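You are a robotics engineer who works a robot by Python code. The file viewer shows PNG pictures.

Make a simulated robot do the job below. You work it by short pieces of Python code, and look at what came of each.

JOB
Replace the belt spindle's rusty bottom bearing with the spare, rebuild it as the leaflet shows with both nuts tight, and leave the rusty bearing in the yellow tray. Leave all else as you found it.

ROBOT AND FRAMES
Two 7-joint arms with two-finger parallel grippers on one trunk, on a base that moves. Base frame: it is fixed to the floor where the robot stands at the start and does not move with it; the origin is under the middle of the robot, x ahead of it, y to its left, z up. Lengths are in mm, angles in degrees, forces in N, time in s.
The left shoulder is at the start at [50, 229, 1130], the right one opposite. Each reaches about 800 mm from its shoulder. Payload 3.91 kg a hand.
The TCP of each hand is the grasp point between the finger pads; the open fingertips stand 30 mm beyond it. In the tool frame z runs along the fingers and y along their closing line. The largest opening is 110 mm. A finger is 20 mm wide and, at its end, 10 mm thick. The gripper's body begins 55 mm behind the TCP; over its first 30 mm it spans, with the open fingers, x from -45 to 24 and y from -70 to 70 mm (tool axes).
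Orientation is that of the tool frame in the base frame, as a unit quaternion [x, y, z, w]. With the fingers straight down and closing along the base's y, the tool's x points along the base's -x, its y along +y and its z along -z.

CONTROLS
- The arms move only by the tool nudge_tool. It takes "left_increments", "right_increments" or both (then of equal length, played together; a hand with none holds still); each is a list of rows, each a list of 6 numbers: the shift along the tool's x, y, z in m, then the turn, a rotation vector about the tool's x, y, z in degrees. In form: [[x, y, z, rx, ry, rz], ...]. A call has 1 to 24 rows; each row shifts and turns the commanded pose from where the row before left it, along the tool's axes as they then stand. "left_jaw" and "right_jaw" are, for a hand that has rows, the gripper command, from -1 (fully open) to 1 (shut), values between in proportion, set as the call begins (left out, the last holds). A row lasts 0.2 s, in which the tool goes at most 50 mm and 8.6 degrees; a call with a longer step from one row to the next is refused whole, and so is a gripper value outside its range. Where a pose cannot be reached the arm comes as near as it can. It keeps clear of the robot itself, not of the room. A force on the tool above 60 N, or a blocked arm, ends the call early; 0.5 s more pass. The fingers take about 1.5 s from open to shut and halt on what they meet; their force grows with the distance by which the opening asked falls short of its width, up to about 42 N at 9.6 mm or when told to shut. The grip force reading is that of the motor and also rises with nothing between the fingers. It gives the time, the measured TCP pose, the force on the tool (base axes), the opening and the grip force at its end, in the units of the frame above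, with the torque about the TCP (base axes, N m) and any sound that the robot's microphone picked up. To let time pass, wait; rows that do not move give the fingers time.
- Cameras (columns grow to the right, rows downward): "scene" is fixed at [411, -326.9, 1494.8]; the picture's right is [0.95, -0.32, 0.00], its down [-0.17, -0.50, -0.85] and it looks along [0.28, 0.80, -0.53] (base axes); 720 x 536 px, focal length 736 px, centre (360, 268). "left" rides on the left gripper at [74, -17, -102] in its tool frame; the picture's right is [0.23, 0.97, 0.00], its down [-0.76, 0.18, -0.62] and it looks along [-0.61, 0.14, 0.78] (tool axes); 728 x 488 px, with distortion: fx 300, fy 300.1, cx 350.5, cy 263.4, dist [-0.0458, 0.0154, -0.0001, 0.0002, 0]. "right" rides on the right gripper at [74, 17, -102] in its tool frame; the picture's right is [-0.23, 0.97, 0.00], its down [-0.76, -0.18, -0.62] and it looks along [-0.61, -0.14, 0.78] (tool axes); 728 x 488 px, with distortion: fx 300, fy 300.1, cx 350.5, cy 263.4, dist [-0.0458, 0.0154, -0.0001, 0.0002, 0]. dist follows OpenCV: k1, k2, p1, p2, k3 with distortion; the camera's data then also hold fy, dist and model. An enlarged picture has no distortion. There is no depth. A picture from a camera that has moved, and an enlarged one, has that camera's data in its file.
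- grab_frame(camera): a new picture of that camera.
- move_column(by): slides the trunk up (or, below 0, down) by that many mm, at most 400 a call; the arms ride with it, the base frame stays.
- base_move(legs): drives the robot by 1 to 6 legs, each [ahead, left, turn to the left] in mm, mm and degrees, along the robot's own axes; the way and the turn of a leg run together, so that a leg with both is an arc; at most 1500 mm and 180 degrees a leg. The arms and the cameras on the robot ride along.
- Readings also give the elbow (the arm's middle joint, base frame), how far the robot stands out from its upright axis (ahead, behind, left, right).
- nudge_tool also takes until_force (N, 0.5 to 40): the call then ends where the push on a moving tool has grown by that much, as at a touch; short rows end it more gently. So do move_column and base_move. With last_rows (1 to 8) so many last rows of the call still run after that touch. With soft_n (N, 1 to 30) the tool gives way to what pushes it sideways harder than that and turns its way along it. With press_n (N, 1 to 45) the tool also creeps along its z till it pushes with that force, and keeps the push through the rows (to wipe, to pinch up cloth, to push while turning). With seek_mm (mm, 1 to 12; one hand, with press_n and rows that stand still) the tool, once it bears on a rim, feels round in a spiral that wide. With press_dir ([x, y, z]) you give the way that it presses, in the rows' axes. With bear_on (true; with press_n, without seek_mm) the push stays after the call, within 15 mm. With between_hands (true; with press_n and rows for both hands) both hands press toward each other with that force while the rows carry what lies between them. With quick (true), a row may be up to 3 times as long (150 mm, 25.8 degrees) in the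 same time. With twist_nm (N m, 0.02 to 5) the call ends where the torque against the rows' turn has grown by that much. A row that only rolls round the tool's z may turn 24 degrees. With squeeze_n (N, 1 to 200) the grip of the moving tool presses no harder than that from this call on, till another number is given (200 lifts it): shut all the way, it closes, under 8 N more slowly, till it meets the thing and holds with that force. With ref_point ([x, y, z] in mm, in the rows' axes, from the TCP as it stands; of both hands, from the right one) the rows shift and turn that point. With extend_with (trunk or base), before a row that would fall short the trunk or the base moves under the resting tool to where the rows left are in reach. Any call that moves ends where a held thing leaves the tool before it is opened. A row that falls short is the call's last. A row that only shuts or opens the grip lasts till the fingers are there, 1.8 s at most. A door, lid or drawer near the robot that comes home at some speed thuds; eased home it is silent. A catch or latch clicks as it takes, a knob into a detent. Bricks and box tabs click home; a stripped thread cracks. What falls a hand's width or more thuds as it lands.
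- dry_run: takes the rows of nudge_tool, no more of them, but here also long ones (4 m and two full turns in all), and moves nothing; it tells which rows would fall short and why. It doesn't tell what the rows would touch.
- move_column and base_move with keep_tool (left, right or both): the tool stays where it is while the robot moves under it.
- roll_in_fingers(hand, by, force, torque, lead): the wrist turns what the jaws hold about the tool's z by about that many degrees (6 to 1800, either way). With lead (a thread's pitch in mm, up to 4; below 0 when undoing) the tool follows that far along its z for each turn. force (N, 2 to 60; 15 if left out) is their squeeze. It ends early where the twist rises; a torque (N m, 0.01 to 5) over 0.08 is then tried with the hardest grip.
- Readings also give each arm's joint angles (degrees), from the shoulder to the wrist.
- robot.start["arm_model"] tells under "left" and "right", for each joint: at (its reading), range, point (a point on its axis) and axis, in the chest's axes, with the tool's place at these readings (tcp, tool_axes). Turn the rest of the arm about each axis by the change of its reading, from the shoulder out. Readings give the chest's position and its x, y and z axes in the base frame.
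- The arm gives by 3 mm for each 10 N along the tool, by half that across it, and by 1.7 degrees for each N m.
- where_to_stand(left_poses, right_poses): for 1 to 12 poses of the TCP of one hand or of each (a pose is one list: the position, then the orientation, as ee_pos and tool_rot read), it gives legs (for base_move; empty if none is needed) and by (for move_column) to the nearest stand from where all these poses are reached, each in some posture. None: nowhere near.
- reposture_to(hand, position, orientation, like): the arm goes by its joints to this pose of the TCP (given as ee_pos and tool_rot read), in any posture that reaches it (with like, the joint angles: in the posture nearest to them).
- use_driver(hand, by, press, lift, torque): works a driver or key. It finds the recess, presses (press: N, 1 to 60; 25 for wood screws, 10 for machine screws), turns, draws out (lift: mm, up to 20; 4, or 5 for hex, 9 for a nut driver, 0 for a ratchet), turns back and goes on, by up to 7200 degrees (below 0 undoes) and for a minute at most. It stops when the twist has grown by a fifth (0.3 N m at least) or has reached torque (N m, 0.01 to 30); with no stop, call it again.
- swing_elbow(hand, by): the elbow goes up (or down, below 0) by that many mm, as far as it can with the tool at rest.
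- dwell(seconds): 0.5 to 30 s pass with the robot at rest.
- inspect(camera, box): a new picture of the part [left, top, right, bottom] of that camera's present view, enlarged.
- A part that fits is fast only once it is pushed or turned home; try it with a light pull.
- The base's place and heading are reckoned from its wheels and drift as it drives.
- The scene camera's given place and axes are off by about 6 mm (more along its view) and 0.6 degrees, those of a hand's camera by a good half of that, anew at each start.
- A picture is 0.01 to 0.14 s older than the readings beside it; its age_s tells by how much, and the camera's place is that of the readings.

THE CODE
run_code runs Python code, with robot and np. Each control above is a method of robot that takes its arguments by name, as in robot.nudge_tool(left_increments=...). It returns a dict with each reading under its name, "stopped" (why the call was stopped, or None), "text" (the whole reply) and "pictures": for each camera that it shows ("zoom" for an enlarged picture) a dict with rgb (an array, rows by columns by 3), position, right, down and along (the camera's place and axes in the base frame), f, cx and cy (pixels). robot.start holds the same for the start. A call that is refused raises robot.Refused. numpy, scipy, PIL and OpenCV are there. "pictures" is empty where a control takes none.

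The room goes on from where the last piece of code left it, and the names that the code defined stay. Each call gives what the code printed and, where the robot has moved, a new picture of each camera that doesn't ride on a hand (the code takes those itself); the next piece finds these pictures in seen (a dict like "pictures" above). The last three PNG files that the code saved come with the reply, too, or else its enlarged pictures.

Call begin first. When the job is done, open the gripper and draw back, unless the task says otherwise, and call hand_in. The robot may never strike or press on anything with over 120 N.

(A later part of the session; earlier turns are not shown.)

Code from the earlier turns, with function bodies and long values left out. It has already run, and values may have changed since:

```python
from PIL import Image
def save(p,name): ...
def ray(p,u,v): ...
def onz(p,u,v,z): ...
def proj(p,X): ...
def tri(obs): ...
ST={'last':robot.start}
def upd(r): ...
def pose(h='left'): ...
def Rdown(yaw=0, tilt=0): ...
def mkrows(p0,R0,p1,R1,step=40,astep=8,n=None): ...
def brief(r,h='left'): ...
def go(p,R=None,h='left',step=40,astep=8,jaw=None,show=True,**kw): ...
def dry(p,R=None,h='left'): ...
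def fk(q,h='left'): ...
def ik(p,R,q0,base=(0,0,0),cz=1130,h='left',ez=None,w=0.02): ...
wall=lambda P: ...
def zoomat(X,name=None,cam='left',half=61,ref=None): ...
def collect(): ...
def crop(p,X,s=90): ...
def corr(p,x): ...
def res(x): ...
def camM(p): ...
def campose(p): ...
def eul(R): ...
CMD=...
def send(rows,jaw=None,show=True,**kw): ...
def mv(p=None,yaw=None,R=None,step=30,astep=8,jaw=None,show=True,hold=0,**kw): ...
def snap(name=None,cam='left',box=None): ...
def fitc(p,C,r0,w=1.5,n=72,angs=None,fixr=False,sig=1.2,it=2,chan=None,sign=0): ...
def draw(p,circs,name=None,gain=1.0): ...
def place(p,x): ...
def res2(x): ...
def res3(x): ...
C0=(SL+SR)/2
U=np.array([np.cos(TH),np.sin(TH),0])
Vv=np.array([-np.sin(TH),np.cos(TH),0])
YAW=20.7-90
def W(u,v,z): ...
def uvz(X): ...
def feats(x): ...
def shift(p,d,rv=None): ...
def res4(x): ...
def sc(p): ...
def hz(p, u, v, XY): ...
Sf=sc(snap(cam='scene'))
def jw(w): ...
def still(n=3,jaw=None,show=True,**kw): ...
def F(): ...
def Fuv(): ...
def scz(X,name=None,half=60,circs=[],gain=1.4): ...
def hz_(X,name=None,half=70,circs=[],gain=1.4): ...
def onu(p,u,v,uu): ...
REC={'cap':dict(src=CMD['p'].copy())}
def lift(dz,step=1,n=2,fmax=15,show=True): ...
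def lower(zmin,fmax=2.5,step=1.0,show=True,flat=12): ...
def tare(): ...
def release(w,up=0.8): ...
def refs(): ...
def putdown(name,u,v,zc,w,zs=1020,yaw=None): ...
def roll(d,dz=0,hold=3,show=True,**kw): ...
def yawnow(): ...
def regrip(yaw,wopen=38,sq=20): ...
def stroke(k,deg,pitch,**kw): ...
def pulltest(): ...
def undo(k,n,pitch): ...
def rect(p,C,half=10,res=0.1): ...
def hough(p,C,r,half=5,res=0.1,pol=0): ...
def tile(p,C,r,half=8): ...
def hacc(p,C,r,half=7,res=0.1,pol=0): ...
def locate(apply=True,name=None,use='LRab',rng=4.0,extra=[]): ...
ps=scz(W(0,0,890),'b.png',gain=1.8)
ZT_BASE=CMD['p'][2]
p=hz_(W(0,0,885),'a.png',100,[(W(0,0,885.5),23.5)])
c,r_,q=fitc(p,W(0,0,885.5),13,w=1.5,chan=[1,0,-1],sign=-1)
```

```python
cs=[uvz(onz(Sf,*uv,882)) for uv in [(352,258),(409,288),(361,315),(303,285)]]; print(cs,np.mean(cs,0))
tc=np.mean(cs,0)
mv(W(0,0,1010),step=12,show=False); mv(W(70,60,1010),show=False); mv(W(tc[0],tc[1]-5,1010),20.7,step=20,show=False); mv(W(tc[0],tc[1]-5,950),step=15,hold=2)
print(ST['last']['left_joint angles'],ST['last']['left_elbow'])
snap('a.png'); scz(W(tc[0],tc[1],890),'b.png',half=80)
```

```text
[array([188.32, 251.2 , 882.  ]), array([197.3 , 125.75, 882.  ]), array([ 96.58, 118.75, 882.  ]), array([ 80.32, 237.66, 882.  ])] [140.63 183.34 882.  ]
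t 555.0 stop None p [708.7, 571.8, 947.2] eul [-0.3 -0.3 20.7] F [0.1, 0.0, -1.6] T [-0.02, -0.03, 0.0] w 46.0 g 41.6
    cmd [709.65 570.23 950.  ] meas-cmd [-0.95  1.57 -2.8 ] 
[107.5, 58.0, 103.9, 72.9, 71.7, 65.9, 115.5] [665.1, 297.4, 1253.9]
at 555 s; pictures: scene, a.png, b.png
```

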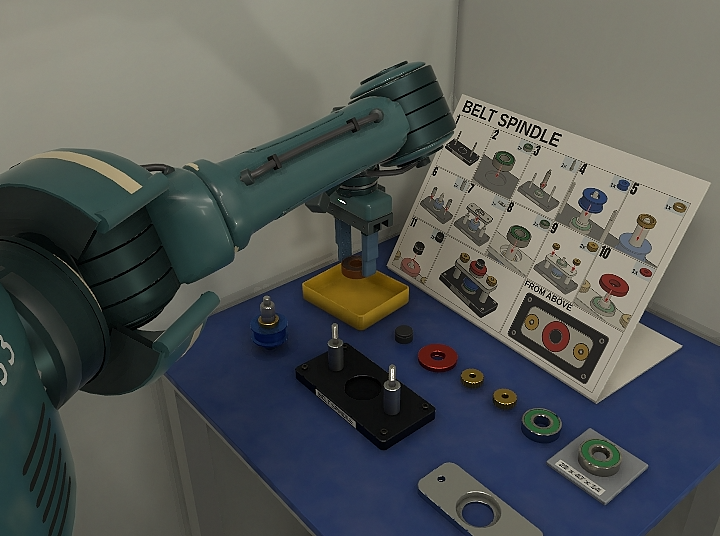

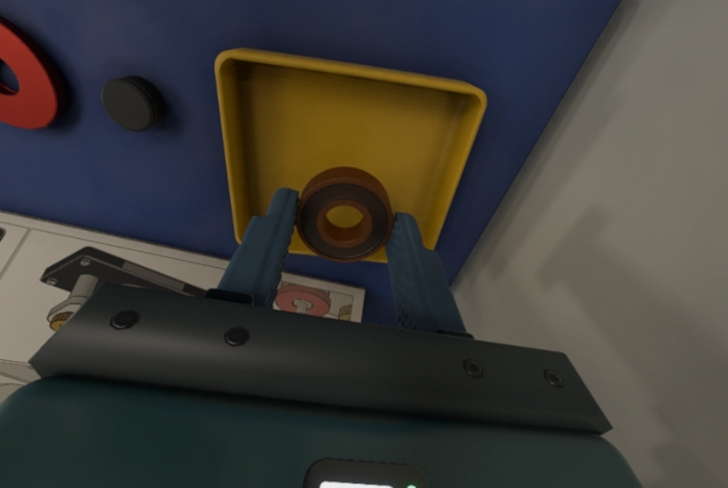

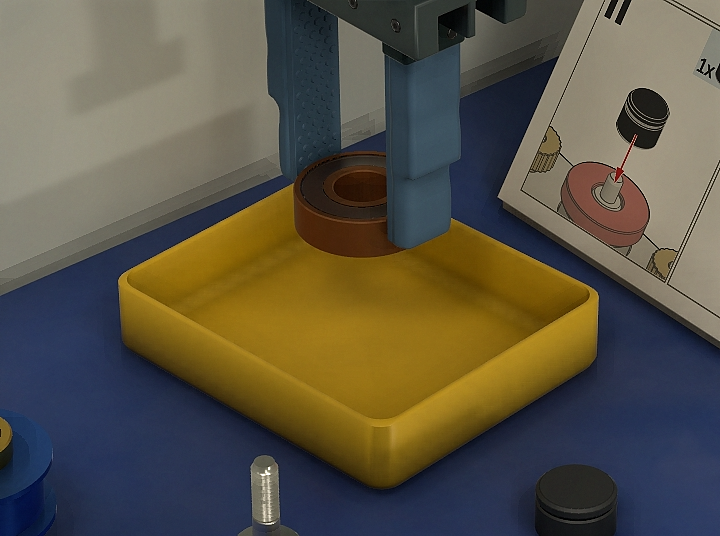

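```python
mv(CMD['p']-[0,0,35]-3*U,step=10,hold=2,show=False); tare()
ok=lower(906,step=3) or lower(893,step=1)
if ok:
    release(62); mv(CMD['p']+[0,0,45],step=10,show=False); snap('a.png')
    mv(np.r_[CMD['p'][:2],1010],show=False); mv(W(110,40,1010),YAW,step=20,show=False)
    sp=uvz(onz(Sf,599.5,453,878)); print(sp)
    mv(W(sp[0],sp[1],1010),jaw=jw(66),step=25,show=False); mv(W(sp[0],sp[1],950),step=15,hold=2)
    print(ST['last']['left_joint angles'],ST['last']['left_elbow'])
    p=hz_(W(sp[0],sp[1],878),'b.png',90,[(W(sp[0],sp[1],878),23.5)])
    scz(W(0,0,880),'c.png',gain=2.5)
```

```text
z 912.0 (meas 910.1) F [-0.11 -0.28 -0.1 ] T [0.0, 0.03, -0.02] w 46.0 
  z 909.0 (meas 906.7) F [0.04 0.95 0.3 ] T [-0.02, 0.02, -0.01] w 46.0 
  z 906.0 (meas 902.9) F [ 0.5  -0.08  0.2 ] T [0.02, 0.03, -0.01] w 46.0 
  z 905.0 (meas 903.5) F [0.29 0.21 0.7 ] T [0.02, 0.0, -0.02] w 46.0 
  z 904.0 (meas 902.7) F [-0.88 -0.63 -0.5 ] T [0.0, 0.02, 0.02] w 46.0 
  z 903.0 (meas 901.9) F [ 0.17 -0.39  0.5 ] T [-0.02, 0.03, 0.0] w 46.0 
  z 902.0 (meas 901.8) F [ 1.36 -0.09  2.5 ] T [0.03, 0.05, 0.0] w 46.0 
  z 901.0 (meas 901.8) F [ 1.01 -0.17  5.7 ] T [0.05, 0.06, 0.01] w 46.0 
t 568.1 stop None p [705.5, 569.2, 899.6] eul [-0.2 -0.3 20.8] F [-0.9, 1.6, -0.3] T [-0.03, 0.0, -0.01] w 62.4 g 0.0
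    cmd [706.85 569.17 901.8 ] meas-cmd [-1.35  0.03 -2.2 ] 
[ 131.06 -258.76  878.  ]
t 577.7 stop None p [856.2, 159.0, 947.3] eul [  0.3   0.1 -68.8] F [-0.5, 0.5, -0.2] T [0.01, -0.01, 0.0] w 66.4 g 0.1
    cmd [855.21 157.97 950.  ] meas-cmd [ 0.99  1.03 -2.7 ] 
[103.4, 3.6, 121.2, 82.9, 70.5, 60.8, 74.0] [631.6, 14.4, 1274.4]
at 578 s; pictures: scene, a.png, b.png, c.png
```

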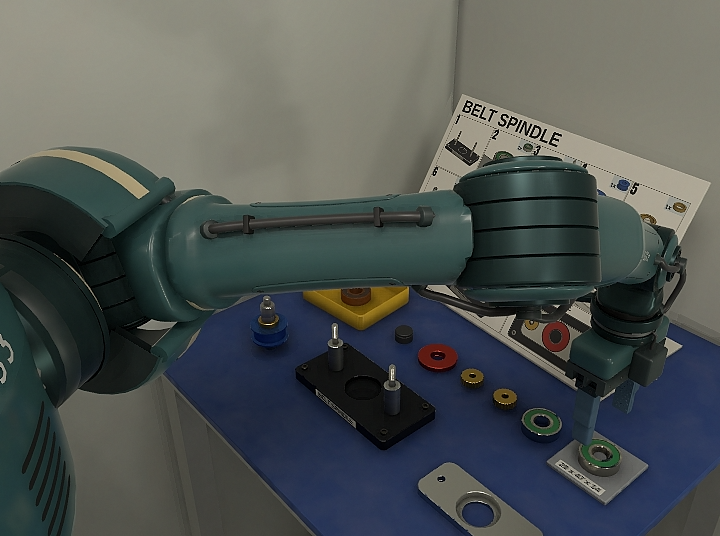

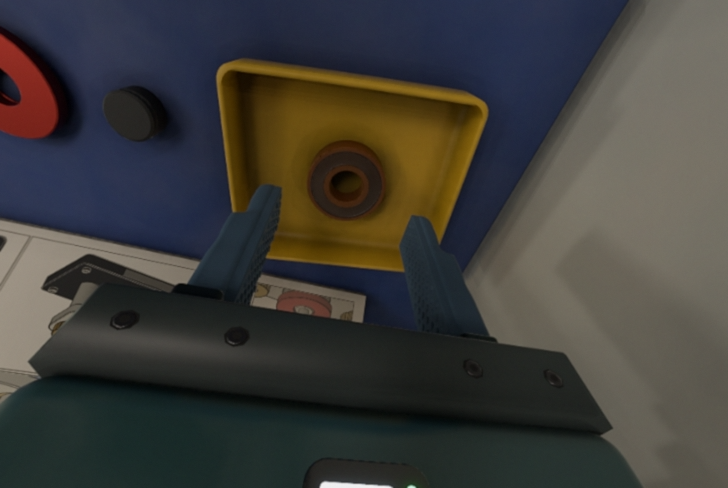

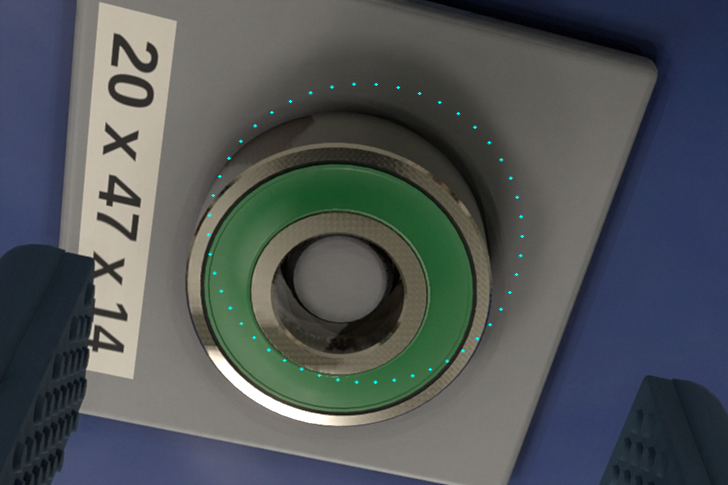

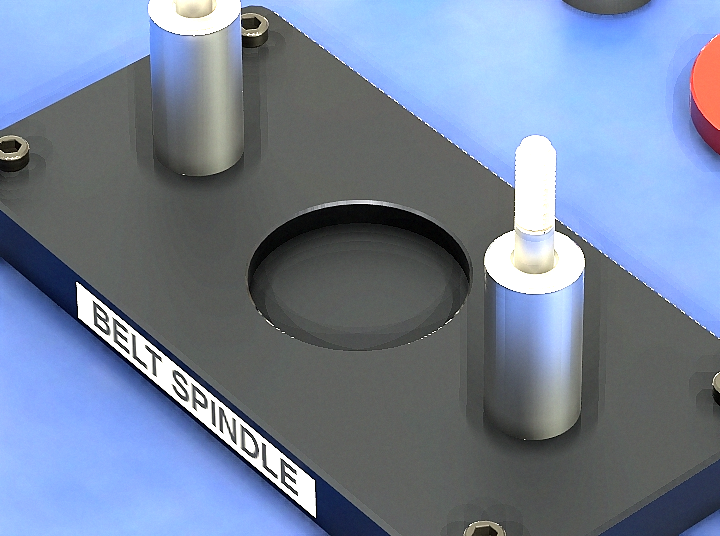

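```python
G=[-0.5,1,-0.5]
pp=REC['tb']['r0']['part']
c,r1,q=fitc(pp,W(0,0,934.7),20,w=2,chan=G,sign=-1); print(uvz(c),r1,q)
c,r2,q=fitc(pp,W(0,0,934.7),13.5,w=2,chan=G,sign=1); print(uvz(c),r2,q)
RG=r1
def ring3(p,C,rt,w=3,chan=G,sign=-1,**kw):
    c=np.array(C,float)
    for ww in (w,1.0):
        c,r,q=fitc(p,c,rt,w=ww,chan=chan,sign=sign,n=120,**kw); o=np.array(p['position']); c=o+(c-o)*rt/r
    return c,q
c0=onz(p,340,290,878); c,q=ring3(p,c0,RG); print(uvz(c),q)
mv([c[0],c[1],c[2]+45],step=10,hold=2)
p=hz_(c,None,90); c,q=ring3(p,c,RG); print(uvz(c),q)
mv([c[0],c[1],c[2]+30],step=5,hold=2)
p=hz_(c,None,100); c,q=ring3(p,c,RG); print(uvz(c),q,'rel',uvz(c)-uvz(CMD['p']))
draw(p,[(c,RG),(c,23.5)],'a.png',1.3); scz(c,'b.png')
```

```text
[ -0.14   0.34 934.7 ] 20.14915074002428 1.0
[ -0.06   0.3  934.7 ] 13.461061332878042 0.7083333333333334
[ 128.54 -265.57  882.75] 1.0
t 578.8 stop None p [856.0, 149.9, 925.4] eul [  0.3   0.  -68.8] F [0.1, 0.1, 0.1] T [0.0, 0.02, -0.01] w 66.4 g 0.1
    cmd [855.26 150.7  927.75] meas-cmd [ 0.74 -0.8  -2.35] 
[ 129.06 -264.38  882.4 ] 1.0
t 580.1 stop None p [856.5, 153.7, 910.9] eul [  0.3   0.1 -68.8] F [0.3, 0.3, 0.3] T [0.0, 0.02, 0.0] w 66.4 g 0.0
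    cmd [855.32 151.99 912.4 ] meas-cmd [ 1.18  1.71 -1.5 ] 
[ 128.33 -265.99  881.42] 1.0 rel [ -0.73  -1.61 -30.98]
at 580 s; pictures: scene, a.png, b.png
```

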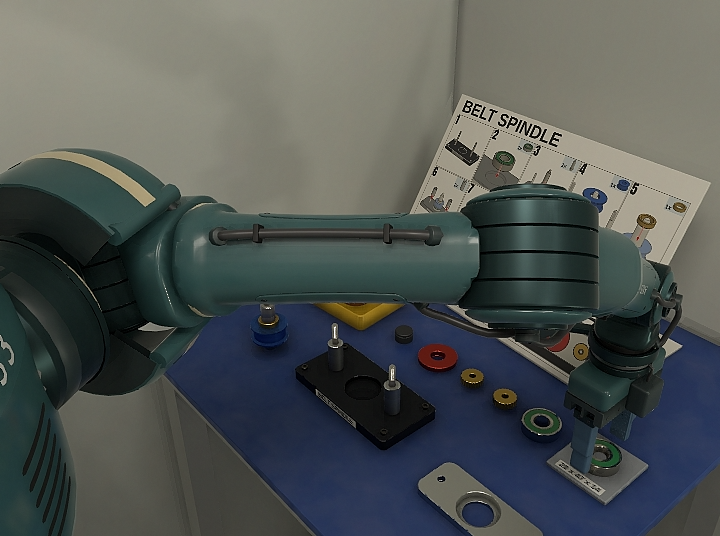

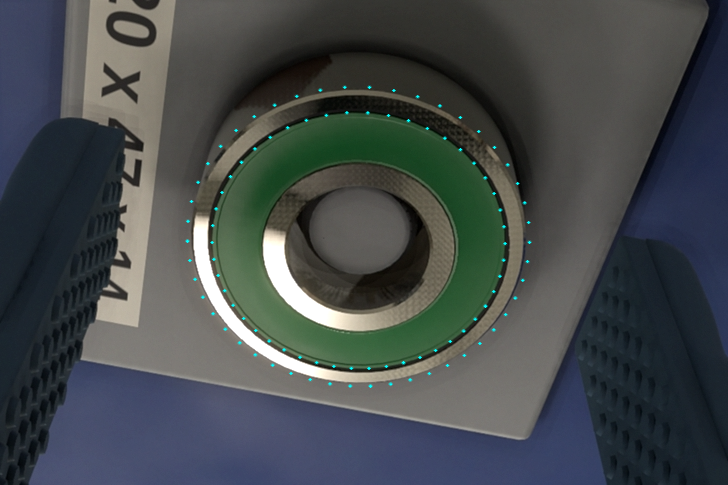

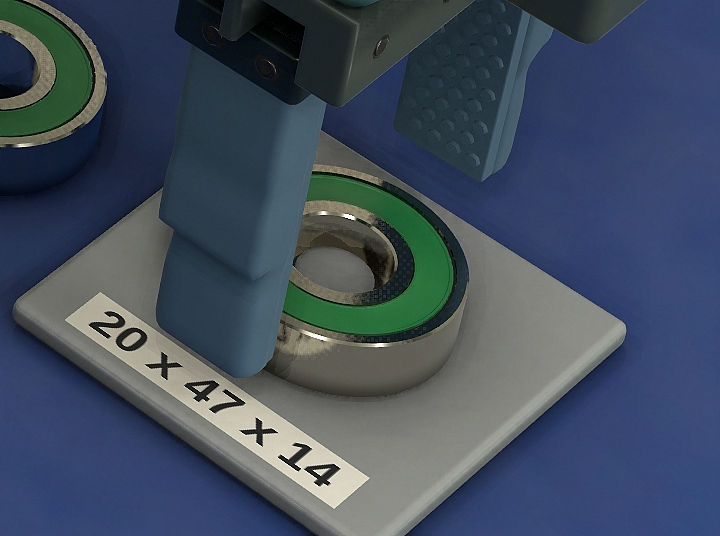

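```python
def rel(c): return uvz(c)-uvz(CMD['p'])
mv(c+[0,0,24.2],step=3,hold=3)
p=hz_(c,None,100); c,q=ring3(p,c,RG); print('rel',rel(c),q)
if np.abs(rel(c)-[0,0,-24.2]).max()>0.6:
    mv(c+[0,0,24.2],hold=3); p=hz_(c,None,100); c,q=ring3(p,c,RG); print('rel',rel(c),q)
still(8,jaw=1,squeeze_n=200)
if lift(8,step=2):
    p=hz_(CMD['p']-[0,0,24],None,100); c,q=ring3(p,CMD['p']-[0,0,24],RG); HELD=rel(c); print('held',HELD,q)
    mv(np.r_[CMD['p'][:2],1005],step=15,show=False); mv(W(0,0,1005),step=20,show=False); mv(W(0,0,975),step=10,hold=2); locate()
    mv(W(-HELD[0],-HELD[1],935),step=10,hold=2); locate(use='Lab',apply=False)
    mv(W(-HELD[0],-HELD[1],920),step=5,hold=2)
    p=hz_(CMD['p']-[0,0,30],'a.png',100,[(W(0,0,878),24)],gain=2); ps=scz(W(0,0,885),'b.png',gain=2,circs=[(W(0,0,878),24)]); snap('c.png')
```

```text
t 581.4 stop None p [854.7, 151.8, 903.3] eul [  0.3   0.  -68.8] F [-0.5, 0.6, 0.1] T [0.03, 0.02, 0.01] w 66.4 g 0.1
    cmd [855.21 150.23 905.62] meas-cmd [-0.51  1.57 -2.32] 
rel [  0.97   0.53 -24.07] 1.0
t 582.3 stop None p [856.5, 152.8, 904.1] eul [  0.3   0.  -68.8] F [0.3, 0.1, 0.7] T [-0.03, 0.01, 0.01] w 66.4 g 0.1
    cmd [855.92 151.07 905.75] meas-cmd [ 0.58  1.73 -1.65] 
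rel [ -0.45   0.45 -24.09] 1.0
t 584.5 stop None p [856.4, 152.7, 904.1] eul [  0.3   0.  -68.8] F [-0.4, 0.8, 0.3] T [0.03, -0.01, -0.01] w 46.3 g 42.2
    cmd [855.92 151.07 905.75] meas-cmd [ 0.48  1.63 -1.65] 
  z 909.7 F [-1.15 -0.21 -0.7 ] T [-0.03, 0.0, 0.0] w 46.3 
  z 913.7 F [-0.09  0.04 -1.2 ] T [-0.01, -0.01, 0.01] w 46.3 
held [ -0.14   0.35 -23.96] 1.0
t 593.3 stop None p [642.0, 353.6, 971.9] eul [  0.2  -0.  -69. ] F [-0.1, 1.2, -1.4] T [0.01, 0.0, -0.04] w 46.3 g 41.8
    cmd [641.14 353.69 975.  ] meas-cmd [ 0.86 -0.09 -3.1 ] 
 locate: offset uvz [ 0.7 -0.3 -1.1] {'L': 0.95, 'R': 0.99, 'b': 0.83} hand at [  0.7  -0.3 973.9]
t 594.6 stop None p [641.4, 353.0, 933.1] eul [  0.3   0.  -69. ] F [-0.1, 0.2, -0.9] T [0.0, 0.02, 0.04] w 46.3 g 41.4
    cmd [641.39 353.41 935.  ] meas-cmd [ 0.01 -0.41 -1.9 ] 
 locate: offset uvz [-0.1 -0.3  1.5] {'L': 1.0, 'b': 0.96} hand at [  0.04  -0.65 936.5 ]
t 595.7 stop None p [641.3, 354.0, 919.5] eul [  0.2  -0.  -69. ] F [-0.1, 0.1, -1.2] T [0.01, 0.03, 0.0] w 46.3 g 42.2
    cmd [641.39 353.41 920.  ] meas-cmd [-0.09  0.59 -0.5 ]
at 596 s; pictures: scene, a.png, b.png, c.png
```

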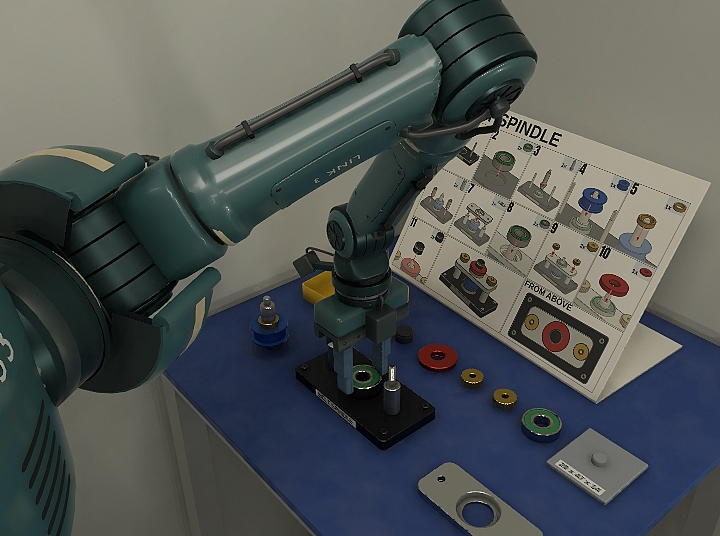

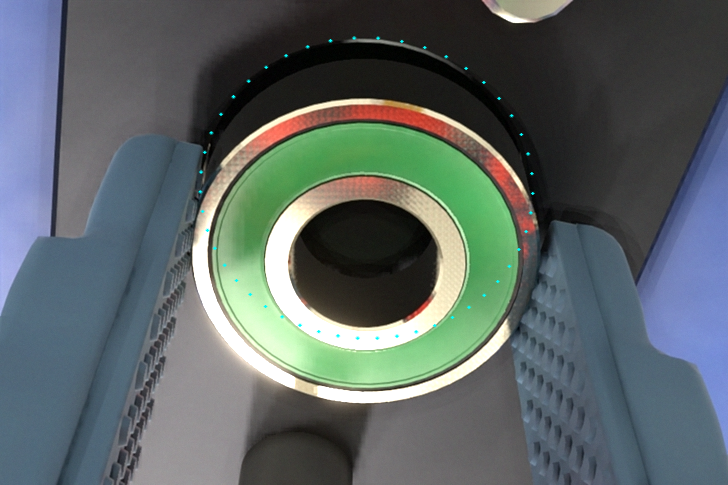

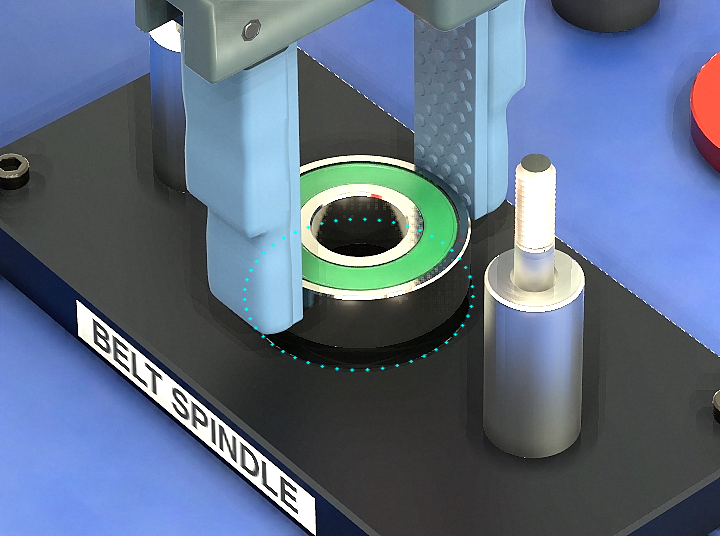

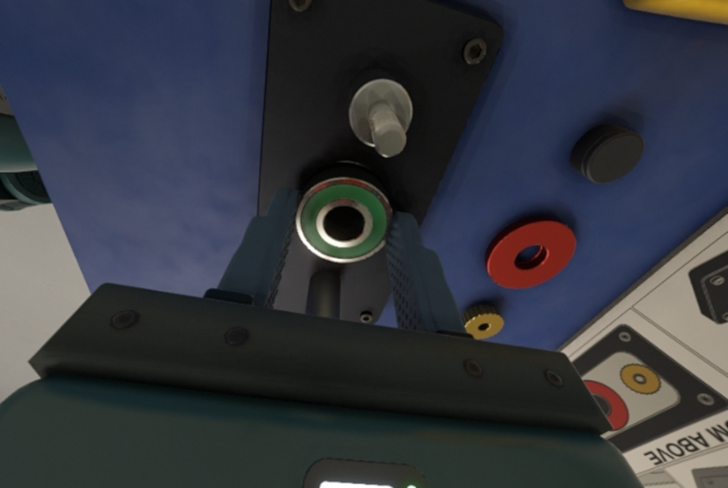

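```python
tare(); lower(906,step=0.8,fmax=5)
ps=scz(W(0,0,885),None); c,r_,q=fitc(ps,W(0,0,886),RG,w=2.5,chan=G,sign=-1,angs=np.arange(-120,110,3)); print(uvz(hz(ps,*proj(ps,c)[0],C0)),r_,q)
draw(ps,[(c,r_)],'a.png',2); hz_(CMD['p']-[0,0,30],'b.png',100,gain=2)
```

```text
z 919.2 (meas 919.0) F [ 0.26  0.97 -0.2 ] T [0.02, 0.0, -0.06] w 46.3 
  z 918.4 (meas 915.7) F [ 0.32 -0.01 -1.  ] T [0.0, -0.01, 0.03] w 46.3 
  z 917.6 (meas 915.7) F [ 0.32 -0.01 -1.  ] T [-0.02, -0.01, 0.02] w 46.3 
  z 916.8 (meas 915.2) F [ 0.45  0.9  -1.  ] T [0.0, 0.05, -0.01] w 46.3 
  z 916.0 (meas 915.1) F [ 1.24  1.03 -0.1 ] T [0.03, -0.03, 0.01] w 46.3 
  z 915.2 (meas 914.4) F [ 0.72  0.48 -0.2 ] T [0.0, -0.01, 0.0] w 46.3 
  z 914.4 (meas 914.6) F [1.16 1.38 0.5 ] T [0.01, 0.01, -0.02] w 46.3 
  z 913.6 (meas 911.1) F [1.21 0.93 0.4 ] T [0.02, 0.01, -0.02] w 46.3 
  z 912.8 (meas 910.6) F [ 0.21 -0.29  0.1 ] T [-0.01, 0.0, 0.0] w 46.3 
  z 912.0 (meas 910.1) F [ 0.56 -0.21 -0.5 ] T [-0.04, 0.01, 0.02] w 46.3 
  z 911.2 (meas 909.8) F [ 0.76  0.89 -0.1 ] T [0.01, -0.01, 0.0] w 46.3 
  z 910.4 (meas 908.3) F [0.29 0.21 0.3 ] T [-0.02, 0.02, 0.02] w 46.3 
  z 909.6 (meas 908.1) F [-1.2   1.63 -0.1 ] T [0.0, 0.07, -0.01] w 46.3 
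  z 908.8 (meas 907.9) F [ 0.17  1.01 -0.6 ] T [0.02, 0.02, 0.01] w 46.3 
  z 908.0 (meas 907.8) F [0.91 0.72 3.2 ] T [-0.03, 0.01, -0.02] w 46.3 
  z 907.2 (meas 907.8) F [0.8  0.13 3.4 ] T [0.0, 0.03, 0.02] w 46.3 
  z 906.4 (meas 907.8) F [1.08 0.02 6.1 ] T [0.01, 0.05, 0.01] w 46.3 
[  0.23  -0.19 885.92] 20.34283829666344 0.948051948051948
at 612 s; pictures: scene, a.png, b.png
```

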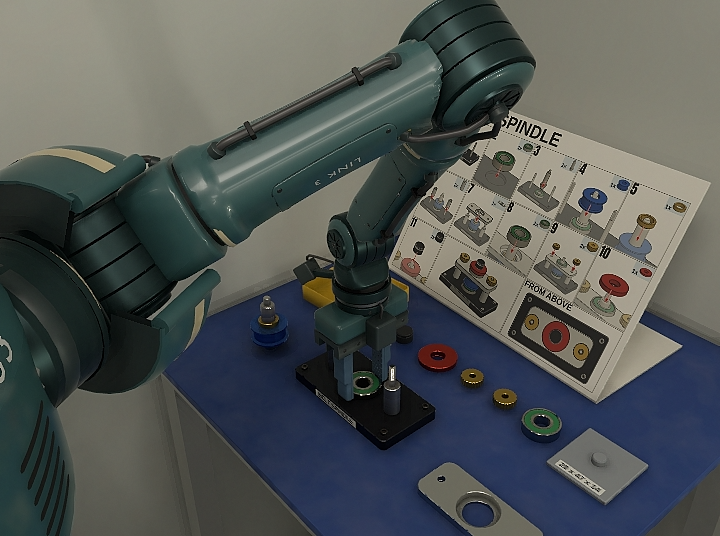

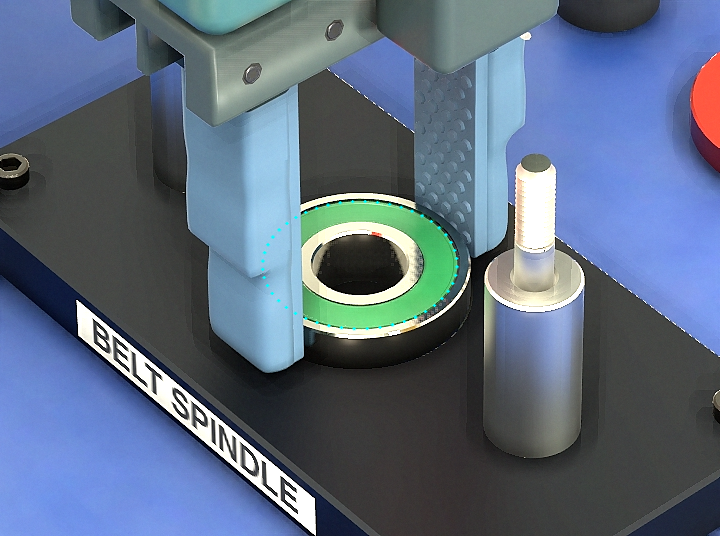

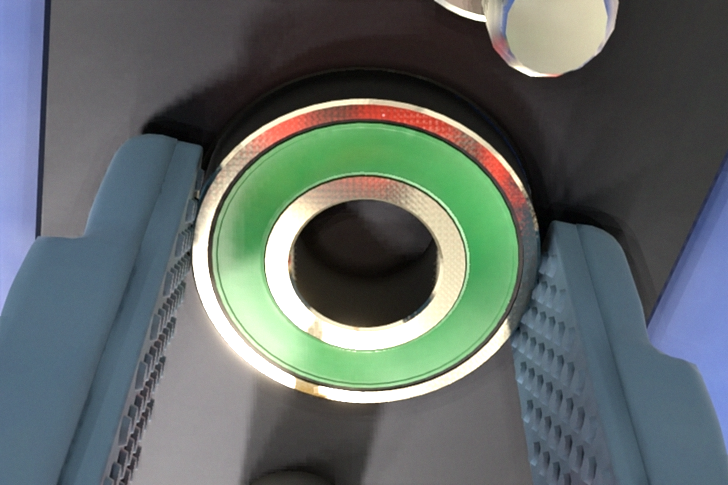

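```python
release(62,up=1.5); mv(CMD['p']+[0,0,20],step=5,show=False); mv(W(0,0,1000),step=15,hold=2,show=False); locate()
p=hz_(W(0,0,885),None,70); cb,q=ring3(p,W(0,0,885.5),RG); print('bottom bearing',uvz(cb),q)
mv(W(0,0,1025),show=False,jaw=jw(46)); mv(W(-30,165,1025),step=20,show=False); mv(W(-30,165,988),step=10,hold=2)
pa=REC['shaft']['above']; p=hz_(W(-30,165,935),None,80)
for pp in (pa,p):
    c,s_=hough(pp,W(-30,165,945),3.4,5); print(uvz(c),s_)
ctip=c
mv([ctip[0],ctip[1],960],step=6,hold=2)
p=hz_(W(-30,165,930),None,90); ctip,s_=hough(p,ctip,3.4,4); print(uvz(ctip),rel(ctip))
draw(p,[(ctip,3.4),(ctip-[0,0,42.5],26)],'a.png',1.3); scz(W(-30,165,915),'b.png',gain=1.6)
```

```text
t 615.6 stop None p [641.7, 353.0, 906.2] eul [  0.3   0.  -69. ] F [0.5, -0.3, -0.4] T [0.02, -0.01, 0.02] w 62.1 g 0.0
    cmd [641.39 353.41 907.9 ] meas-cmd [ 0.31 -0.41 -1.7 ] 
 locate: offset uvz [0.2 0.5 0.9] {'L': 0.94, 'R': 0.99, 'a': 0.98, 'b': 0.94} hand at [   0.2    0.5 1000.9]
bottom bearing [  0.     0.15 886.5 ] 1.0
t 622.5 stop None p [554.9, 498.7, 985.0] eul [  0.2  -0.  -69. ] F [0.0, 0.0, -0.7] T [0.0, 0.0, -0.01] w 46.1 g 0.1
    cmd [554.76 497.44 988.  ] meas-cmd [ 0.14  1.26 -3.  ] 
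[-29.2 163.7 945. ] 0.8080048686105182
[-30.8 164.7 945. ] 0.7724141565390761
t 624.0 stop None p [554.8, 496.6, 957.3] eul [  0.3   0.  -69. ] F [0.3, 0.5, 0.3] T [0.0, 0.03, 0.02] w 46.1 g 0.1
    cmd [554.11 496.87 960.  ] meas-cmd [ 0.69 -0.27 -2.7 ] 
[-30.8 165.2 945. ] [  0.    0.5 -15. ]
at 624 s; pictures: scene, a.png, b.png
```

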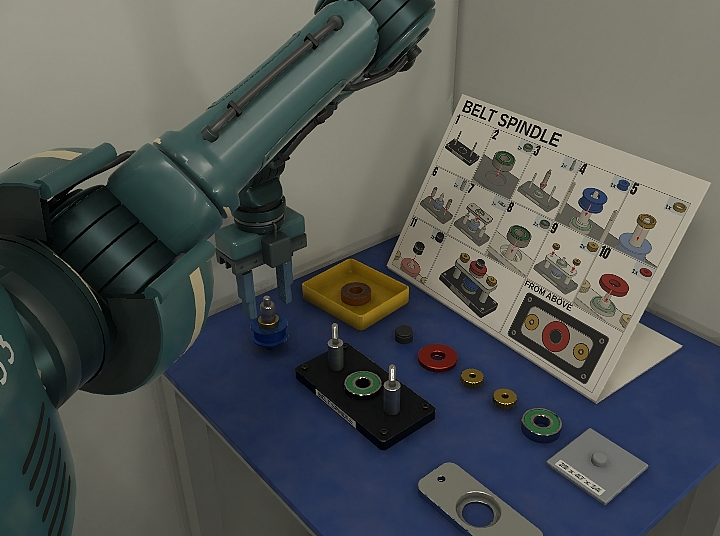

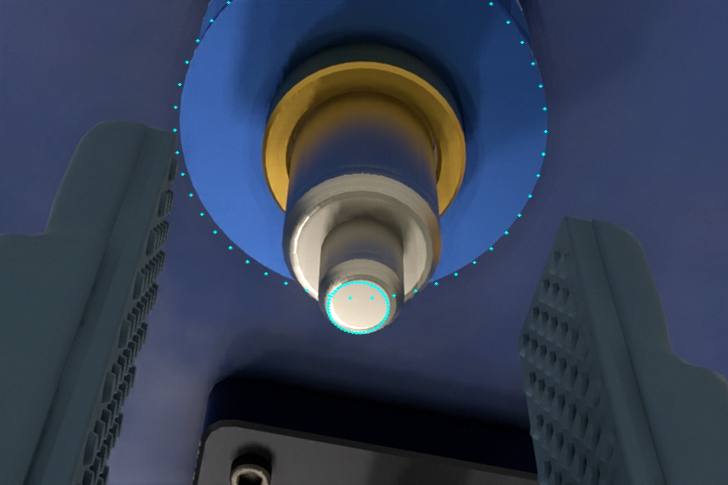

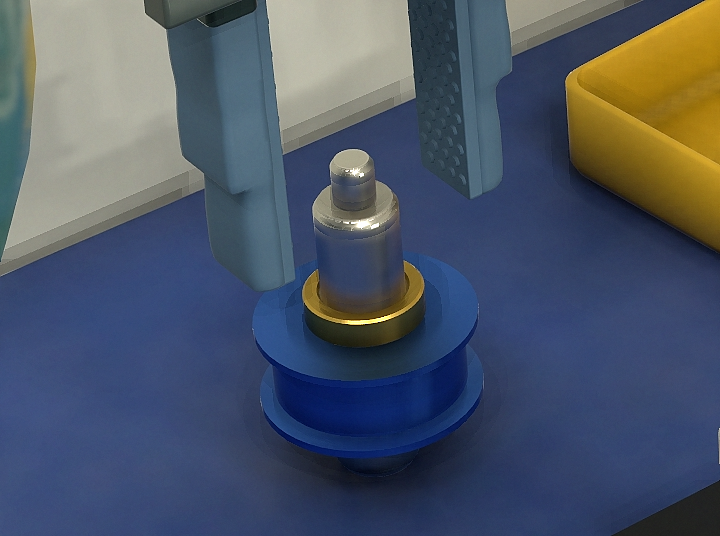

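```python
def tiprel(p):
    t=p['tcp'][0]; c,s_=hough(p,t+[0,0,1.5],3.4,4); return uvz(c)-uvz(t),s_
print('ref',tiprel(REC['shaft']['r0']['part']),tiprel(REC['shaft']['r1']['part']),tiprel(REC['shaft']['img']))
mv([ctip[0],ctip[1],944],step=4,hold=3,jaw=jw(32))
p=hz_(CMD['p']-[0,0,24],None,100); d,_=tiprel(p); print(d)
if abs(d[0])>0.5: mv(CMD['p']+d[0]*U,hold=3); p=hz_(CMD['p']-[0,0,24],None,100); print(tiprel(p))
still(10,jaw=1,squeeze_n=6); still(6,jaw=1,squeeze_n=200)
if lift(8,step=2):
    p=hz_(CMD['p']-[0,0,24],None,100); print('held',tiprel(p))
    Image.fromarray(np.hstack([REC['shaft']['r1']['part']['rgb'],p['rgb']])).save('a.png')
    mv(np.r_[CMD['p'][:2],1048],step=12,show=False); mv(W(0,0,1048),step=15,show=False); mv(W(0,0,1000),step=12,hold=2); locate()
    mv(W(0,0,977),step=6,hold=2); locate()
    now=refs()
    Image.fromarray(np.hstack([REC['shaft']['r1']['scene']['rgb'],now['scene']['rgb']])).save('b.png')
```

```text
ref (array([-0.5, -0.3,  1.5]), np.float64(1.0590642663591667)) (array([-0.6, -0.1,  1.5]), np.float64(1.037668589372411)) (array([-0.6, -0.1,  1.5]), np.float64(1.159750085929934))
t 625.7 stop None p [553.9, 495.9, 940.6] eul [  0.3   0.  -69. ] F [0.5, 0.5, -0.1] T [0.0, -0.01, 0.02] w 32.1 g 0.1
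    cmd [553.94 497.34 944.  ] meas-cmd [-0.04 -1.44 -3.4 ] 
[0.4 0.8 1.5]
t 628.9 stop None p [554.1, 495.9, 940.6] eul [  0.3   0.  -69. ] F [-0.9, 0.0, 0.5] T [0.01, 0.0, -0.04] w 19.1 g 4.7
    cmd [553.94 497.34 944.  ] meas-cmd [ 0.16 -1.44 -3.4 ] 
t 630.2 stop None p [554.1, 496.0, 940.5] eul [  0.2  -0.  -69. ] F [0.3, -0.5, 0.7] T [-0.01, 0.03, -0.02] w 18.4 g 42.2
    cmd [553.94 497.34 944.  ] meas-cmd [ 0.16 -1.34 -3.5 ] 
  z 948.0 F [-0.05 -0.41 -2.5 ] T [-0.01, -0.01, 0.01] w 18.4 
  z 952.0 F [-0.73  0.06 -2.1 ] T [0.0, 0.02, 0.01] w 18.4 
held (array([-0.4,  1.2,  1.5]), np.float64(1.0759852722778662))
t 638.5 stop None p [642.1, 352.5, 997.7] eul [  0.2  -0.  -69. ] F [0.0, 1.3, -2.9] T [0.0, -0.01, -0.02] w 18.4 g 42.3
    cmd [ 641.14  353.69 1000.  ] meas-cmd [ 0.96 -1.19 -2.3 ] 
 locate: offset uvz [ 0.7 -2.  -2.3] {'L': 0.96, 'R': 0.99, 'a': 0.94, 'b': 0.94} hand at [  0.7  -2.  997.7]
t 639.9 stop None p [639.7, 354.6, 976.3] eul [  0.3   0.  -69. ] F [0.6, -0.8, -2.6] T [0.02, 0.02, 0.0] w 18.4 g 42.0
    cmd [641.14 353.69 977.  ] meas-cmd [-1.44  0.91 -0.7 ] 
 locate: offset uvz [0.6 1.  0.4] {'L': 0.95, 'R': 0.99, 'b': 0.88} hand at [  0.6   1.  977.4]
at 640 s; pictures: scene, a.png, b.png
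```

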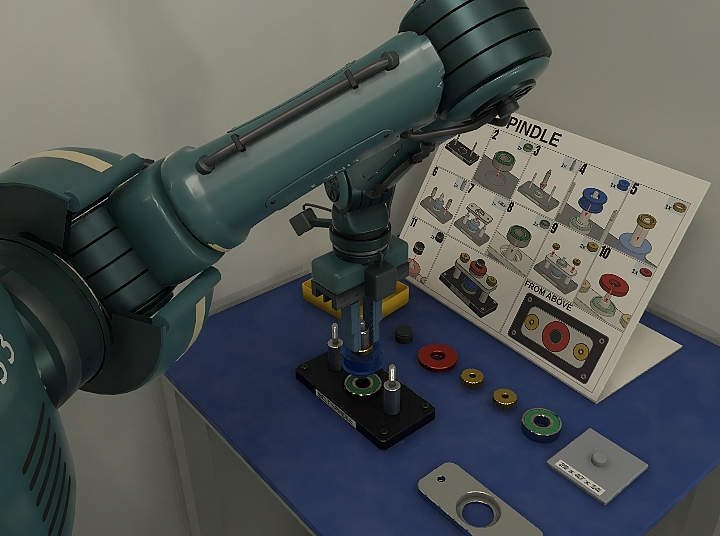

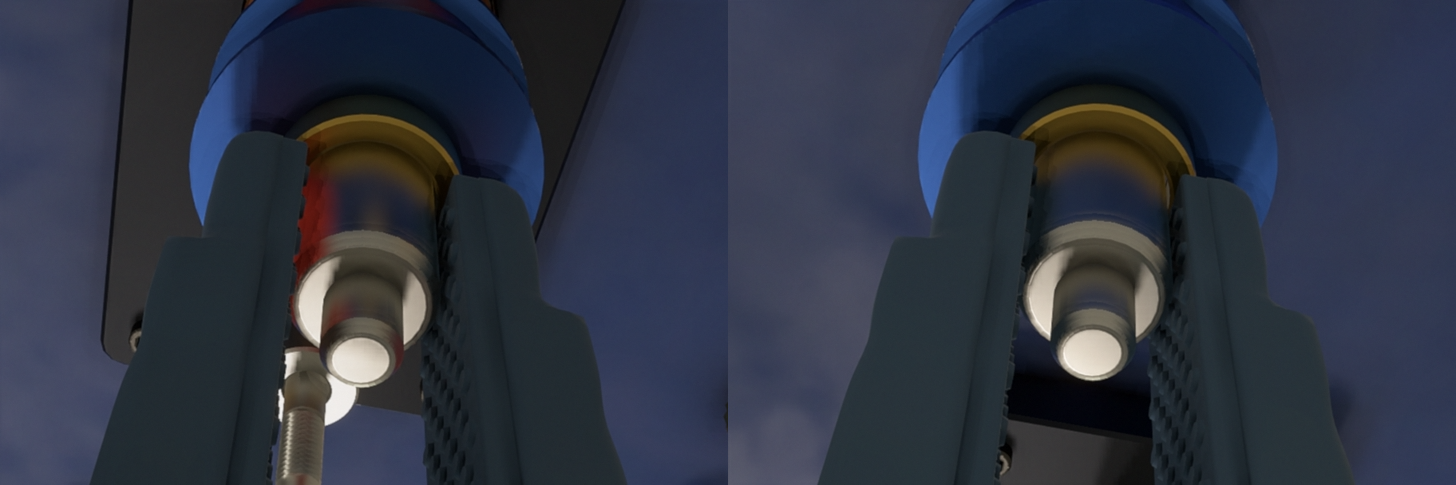

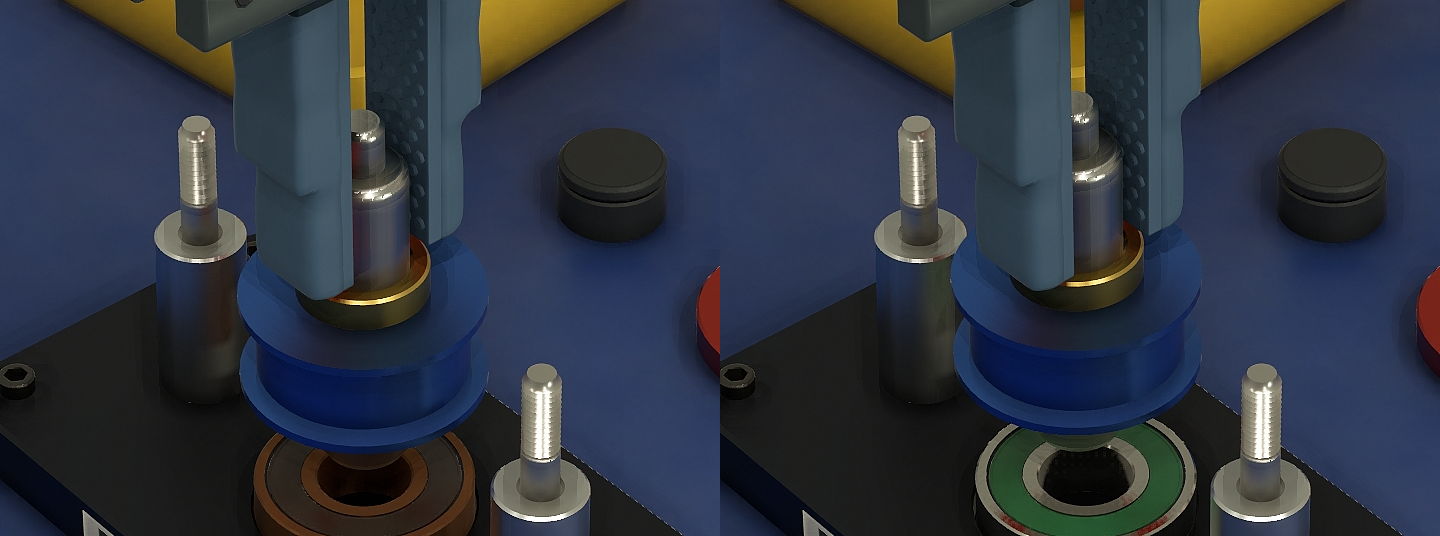

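```python
mv(W(0.3,-1.7,971),step=3,hold=3); locate(use='LR',apply=False)
ps=scz(W(0,0,905),None)
c,r_,q=fitc(ps,W(0,0,931),25.6,w=2.5,angs=np.r_[np.arange(-205,-150,3),np.arange(-100,-20,3)]); print(uvz(c),r_,q)
draw(ps,[(W(0,0,931),25.6),(W(0,0,938),14),(W(0,0,886),10),(W(0,0,890),9.8)],'a.png',1.8)
p=hz_(CMD['p']-[0,0,40],'b.png',100,[(W(0,0,931),25.6),(W(0,0,938),14),(W(0,0,973.5),3.4)])
```

```text
t 641.2 stop None p [641.2, 352.0, 971.3] eul [  0.2  -0.  -69. ] F [0.2, -0.5, -3.6] T [0.0, -0.01, -0.01] w 18.4 g 42.1
    cmd [642.02 352.21 971.  ] meas-cmd [-0.82 -0.21  0.3 ] 
 locate: offset uvz [-0.7  0.1  0.2] {'L': 0.98, 'R': 0.99} hand at [ -0.4  -1.6 971.2]
[ -0.08   0.53 931.  ] 25.581004976438884 0.8478260869565217
at 641 s; pictures: scene, a.png, b.png
```

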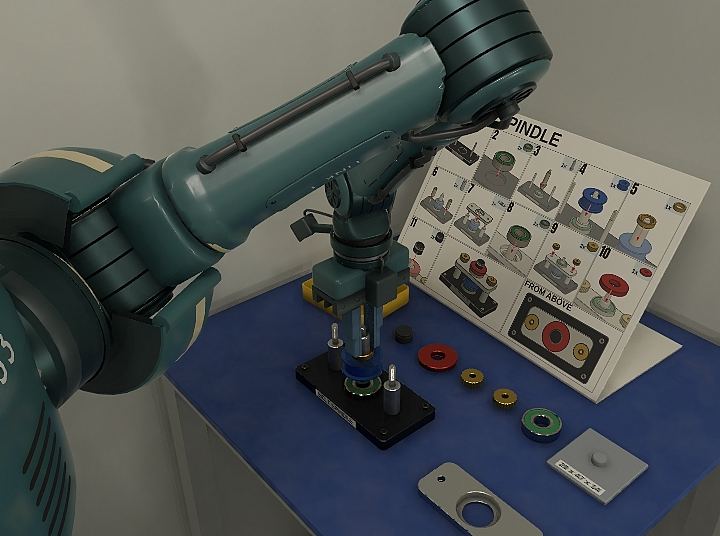

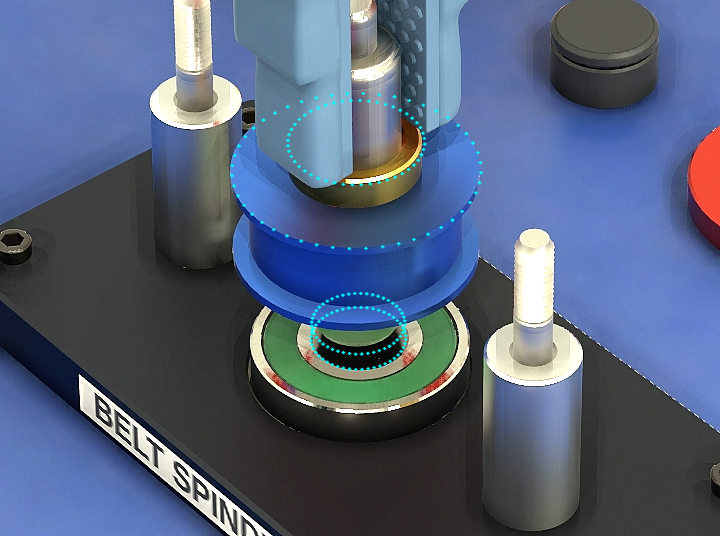

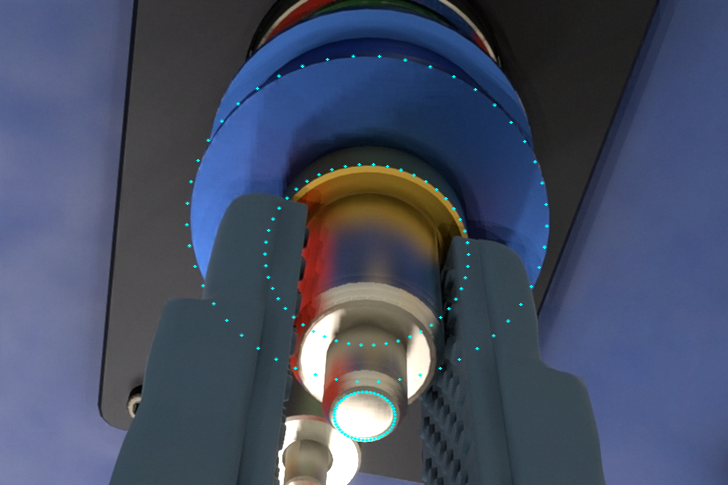

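```python
mv(CMD['p']+0.3*U,hold=2,show=False); tare(); lower(948,step=1,fmax=7)
now=refs()
Image.fromarray(np.hstack([REC['shaft']['r0']['scene']['rgb'],now['scene']['rgb']])).save('b.png')
```

```text
z 970.0 (meas 969.9) F [ 0.56 -0.21 -1.3 ] T [-0.02, -0.02, -0.01] w 18.4 
  z 969.0 (meas 968.5) F [ 0.1  -0.57 -1.1 ] T [0.0, -0.01, -0.01] w 18.4 
  z 968.0 (meas 966.8) F [ 1.05 -0.61 -0.6 ] T [-0.02, 0.0, 0.0] w 18.4 
  z 967.0 (meas 964.9) F [ 0.55 -0.53 -0.9 ] T [0.02, -0.02, 0.01] w 18.4 
  z 966.0 (meas 964.8) F [ 0.76 -0.82 -1.1 ] T [-0.03, -0.01, 0.01] w 18.4 
  z 965.0 (meas 963.6) F [ 0.26  0.97 -0.9 ] T [-0.03, 0.01, -0.01] w 18.4 
  z 964.0 (meas 962.9) F [ 0.07  0.19 -0.2 ] T [0.0, -0.01, -0.01] w 18.4 
  z 963.0 (meas 961.8) F [ 0.22  0.88 -0.9 ] T [0.0, -0.04, 0.01] w 18.4 
  z 962.0 (meas 960.4) F [ 0.48  0.14 -0.4 ] T [-0.05, 0.02, -0.03] w 18.4 
  z 961.0 (meas 959.7) F [ 1.07 -0.83 -2.2 ] T [-0.05, 0.03, 0.03] w 18.4 
  z 960.0 (meas 958.2) F [-0.02 -0.63 -1.7 ] T [-0.01, 0.01, 0.01] w 18.4 
  z 959.0 (meas 955.7) F [ 1.02  0.15 -0.4 ] T [0.0, -0.02, -0.02] w 18.4 
  z 958.0 (meas 956.8) F [ 1.63 -0.51 -0.7 ] T [-0.01, -0.02, -0.02] w 18.4 
  z 957.0 (meas 957.1) F [ 0.94 -0.35 -0.4 ] T [-0.02, 0.01, 0.01] w 18.4 
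  z 956.0 (meas 957.2) F [ 0.61  0.2  -1.  ] T [0.0, -0.01, -0.02] w 18.4 
  z 955.0 (meas 953.7) F [ 0.49  0.46 -0.5 ] T [0.01, 0.0, 0.01] w 18.4 
  z 954.0 (meas 953.4) F [ 0.33 -0.55  0.1 ] T [-0.04, 0.01, 0.04] w 18.4 
  z 953.0 (meas 952.3) F [ 0.61 -0.66  0.  ] T [-0.04, 0.06, -0.01] w 18.4 
  z 952.0 (meas 952.1) F [0.36 0.4  1.1 ] T [0.0, 0.0, 0.01] w 18.4 
  z 951.0 (meas 952.1) F [ 2.57 -0.54  4.4 ] T [-0.05, -0.03, -0.01] w 18.4 
  z 950.0 (meas 952.1) F [0.98 1.45 7.2 ] T [0.03, 0.02, -0.01] w 18.4
at 662 s; pictures: scene, b.png
```

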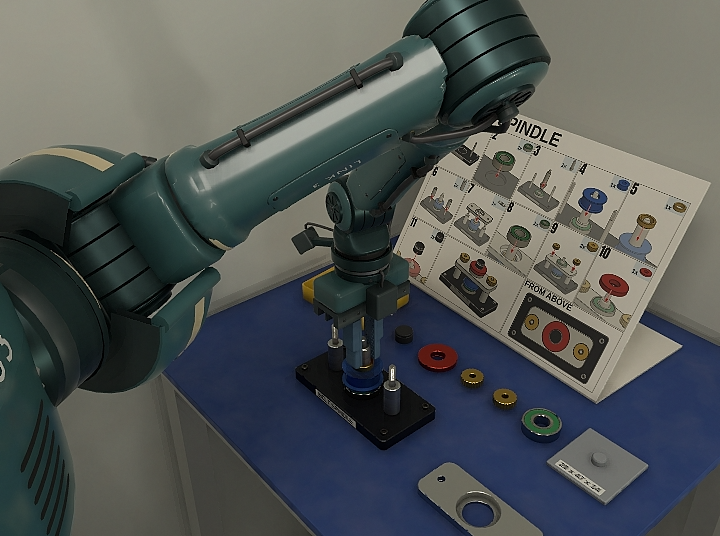

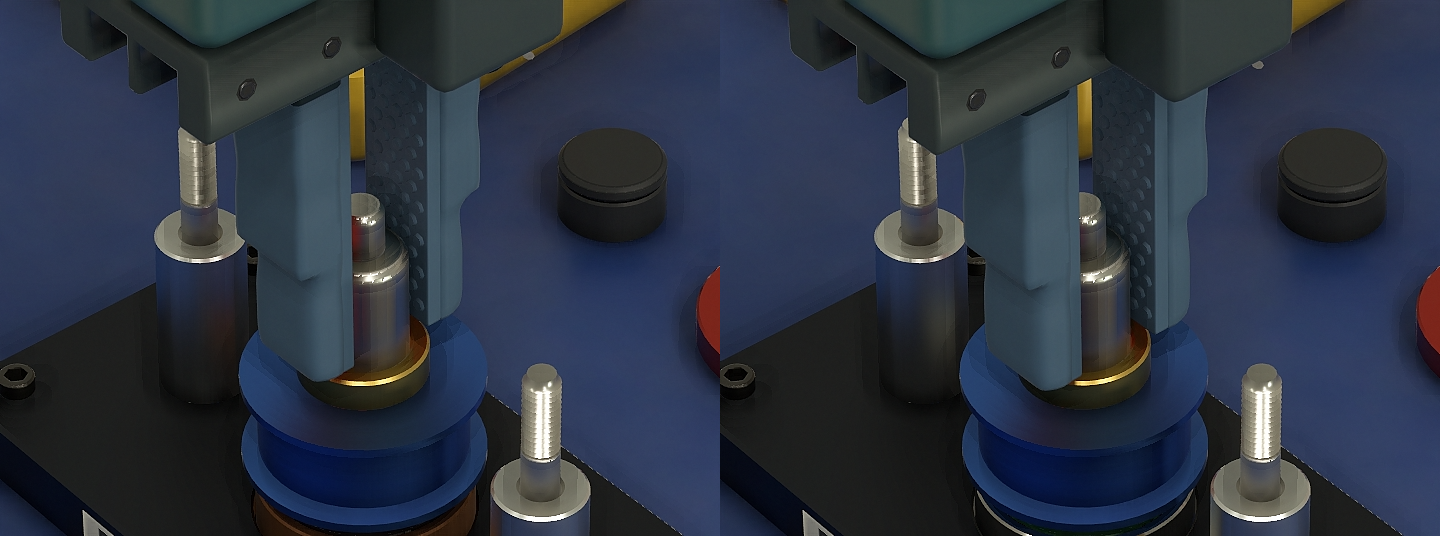

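```python
release(46,up=1.5); mv(CMD['p']+[0,0,40],step=8,show=False); mv(W(0,0,1015),step=15,hold=2,show=False); locate()
hz_(W(0,0,925),'c.png',100,[(W(0,0,956),3.4),(W(0,0,920.6),14),(W(0,0,913.5),25.6)])
mv(W(-30,-225,1015),step=25,show=False,jaw=jw(78)); mv(W(-30,-225,925),step=15,hold=2)
def holes(cen,z,name=None,half=4):
    ref=snap(); out=[]; T_=[]
    for sg in (1,-1):
        X=np.r_[cen[:2],z]+sg*54*Vv; p=zoomat(X,ref=ref)
        rs=np.arange(4.0,5.3,0.15); o=[hough(p,X,r,half) for r in rs]; k=int(np.argmax([s for c,s in o])); out.append(o[k][0]); T_.append(tile(p,o[k][0],rs[k])); print('  hole',uvz(o[k][0]),round(rs[k],2),round(o[k][1],2))
    o=np.array(ref['position']); sc_=108/np.linalg.norm(out[0]-out[1]); out=[o+(c-o)*sc_ for c in out]
    if name: Image.fromarray(np.hstack(T_)).save(name)
    d=out[0]-out[1]; return (out[0]+out[1])/2, np.degrees(np.arctan2(d[1],d[0]))-180
cpl,ypl=holes(W(-30,-225,0),872,'a.png'); print(uvz(cpl),ypl); snap('b.png')
```

```text
t 665.4 stop None p [641.0, 352.7, 950.7] eul [  0.3   0.  -69. ] F [0.0, -0.2, -0.7] T [-0.02, 0.01, -0.02] w 46.5 g 0.0
    cmd [642.3  352.31 951.5 ] meas-cmd [-1.3   0.39 -0.8 ] 
 locate: offset uvz [-1.9 -0.2 -0.4] {'L': 0.95, 'R': 0.99, 'a': 0.91, 'b': 0.88} hand at [  -1.9   -0.2 1014.6]
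t 671.9 stop None p [694.2, 134.0, 923.4] eul [  0.3   0.  -69. ] F [-0.3, 0.7, 0.4] T [0.02, 0.0, -0.02] w 78.5 g 0.1
    cmd [692.61 132.61 925.  ] meas-cmd [ 1.59  1.39 -1.6 ] 
  hole [ -31.1 -171.   872. ] 4.15 1.37
  hole [ -31.1 -279.7  872. ] 4.6 1.54
[ -31.19 -224.88  872.98] -69.30000000000005
at 672 s; pictures: scene, c.png, a.png, b.png
```

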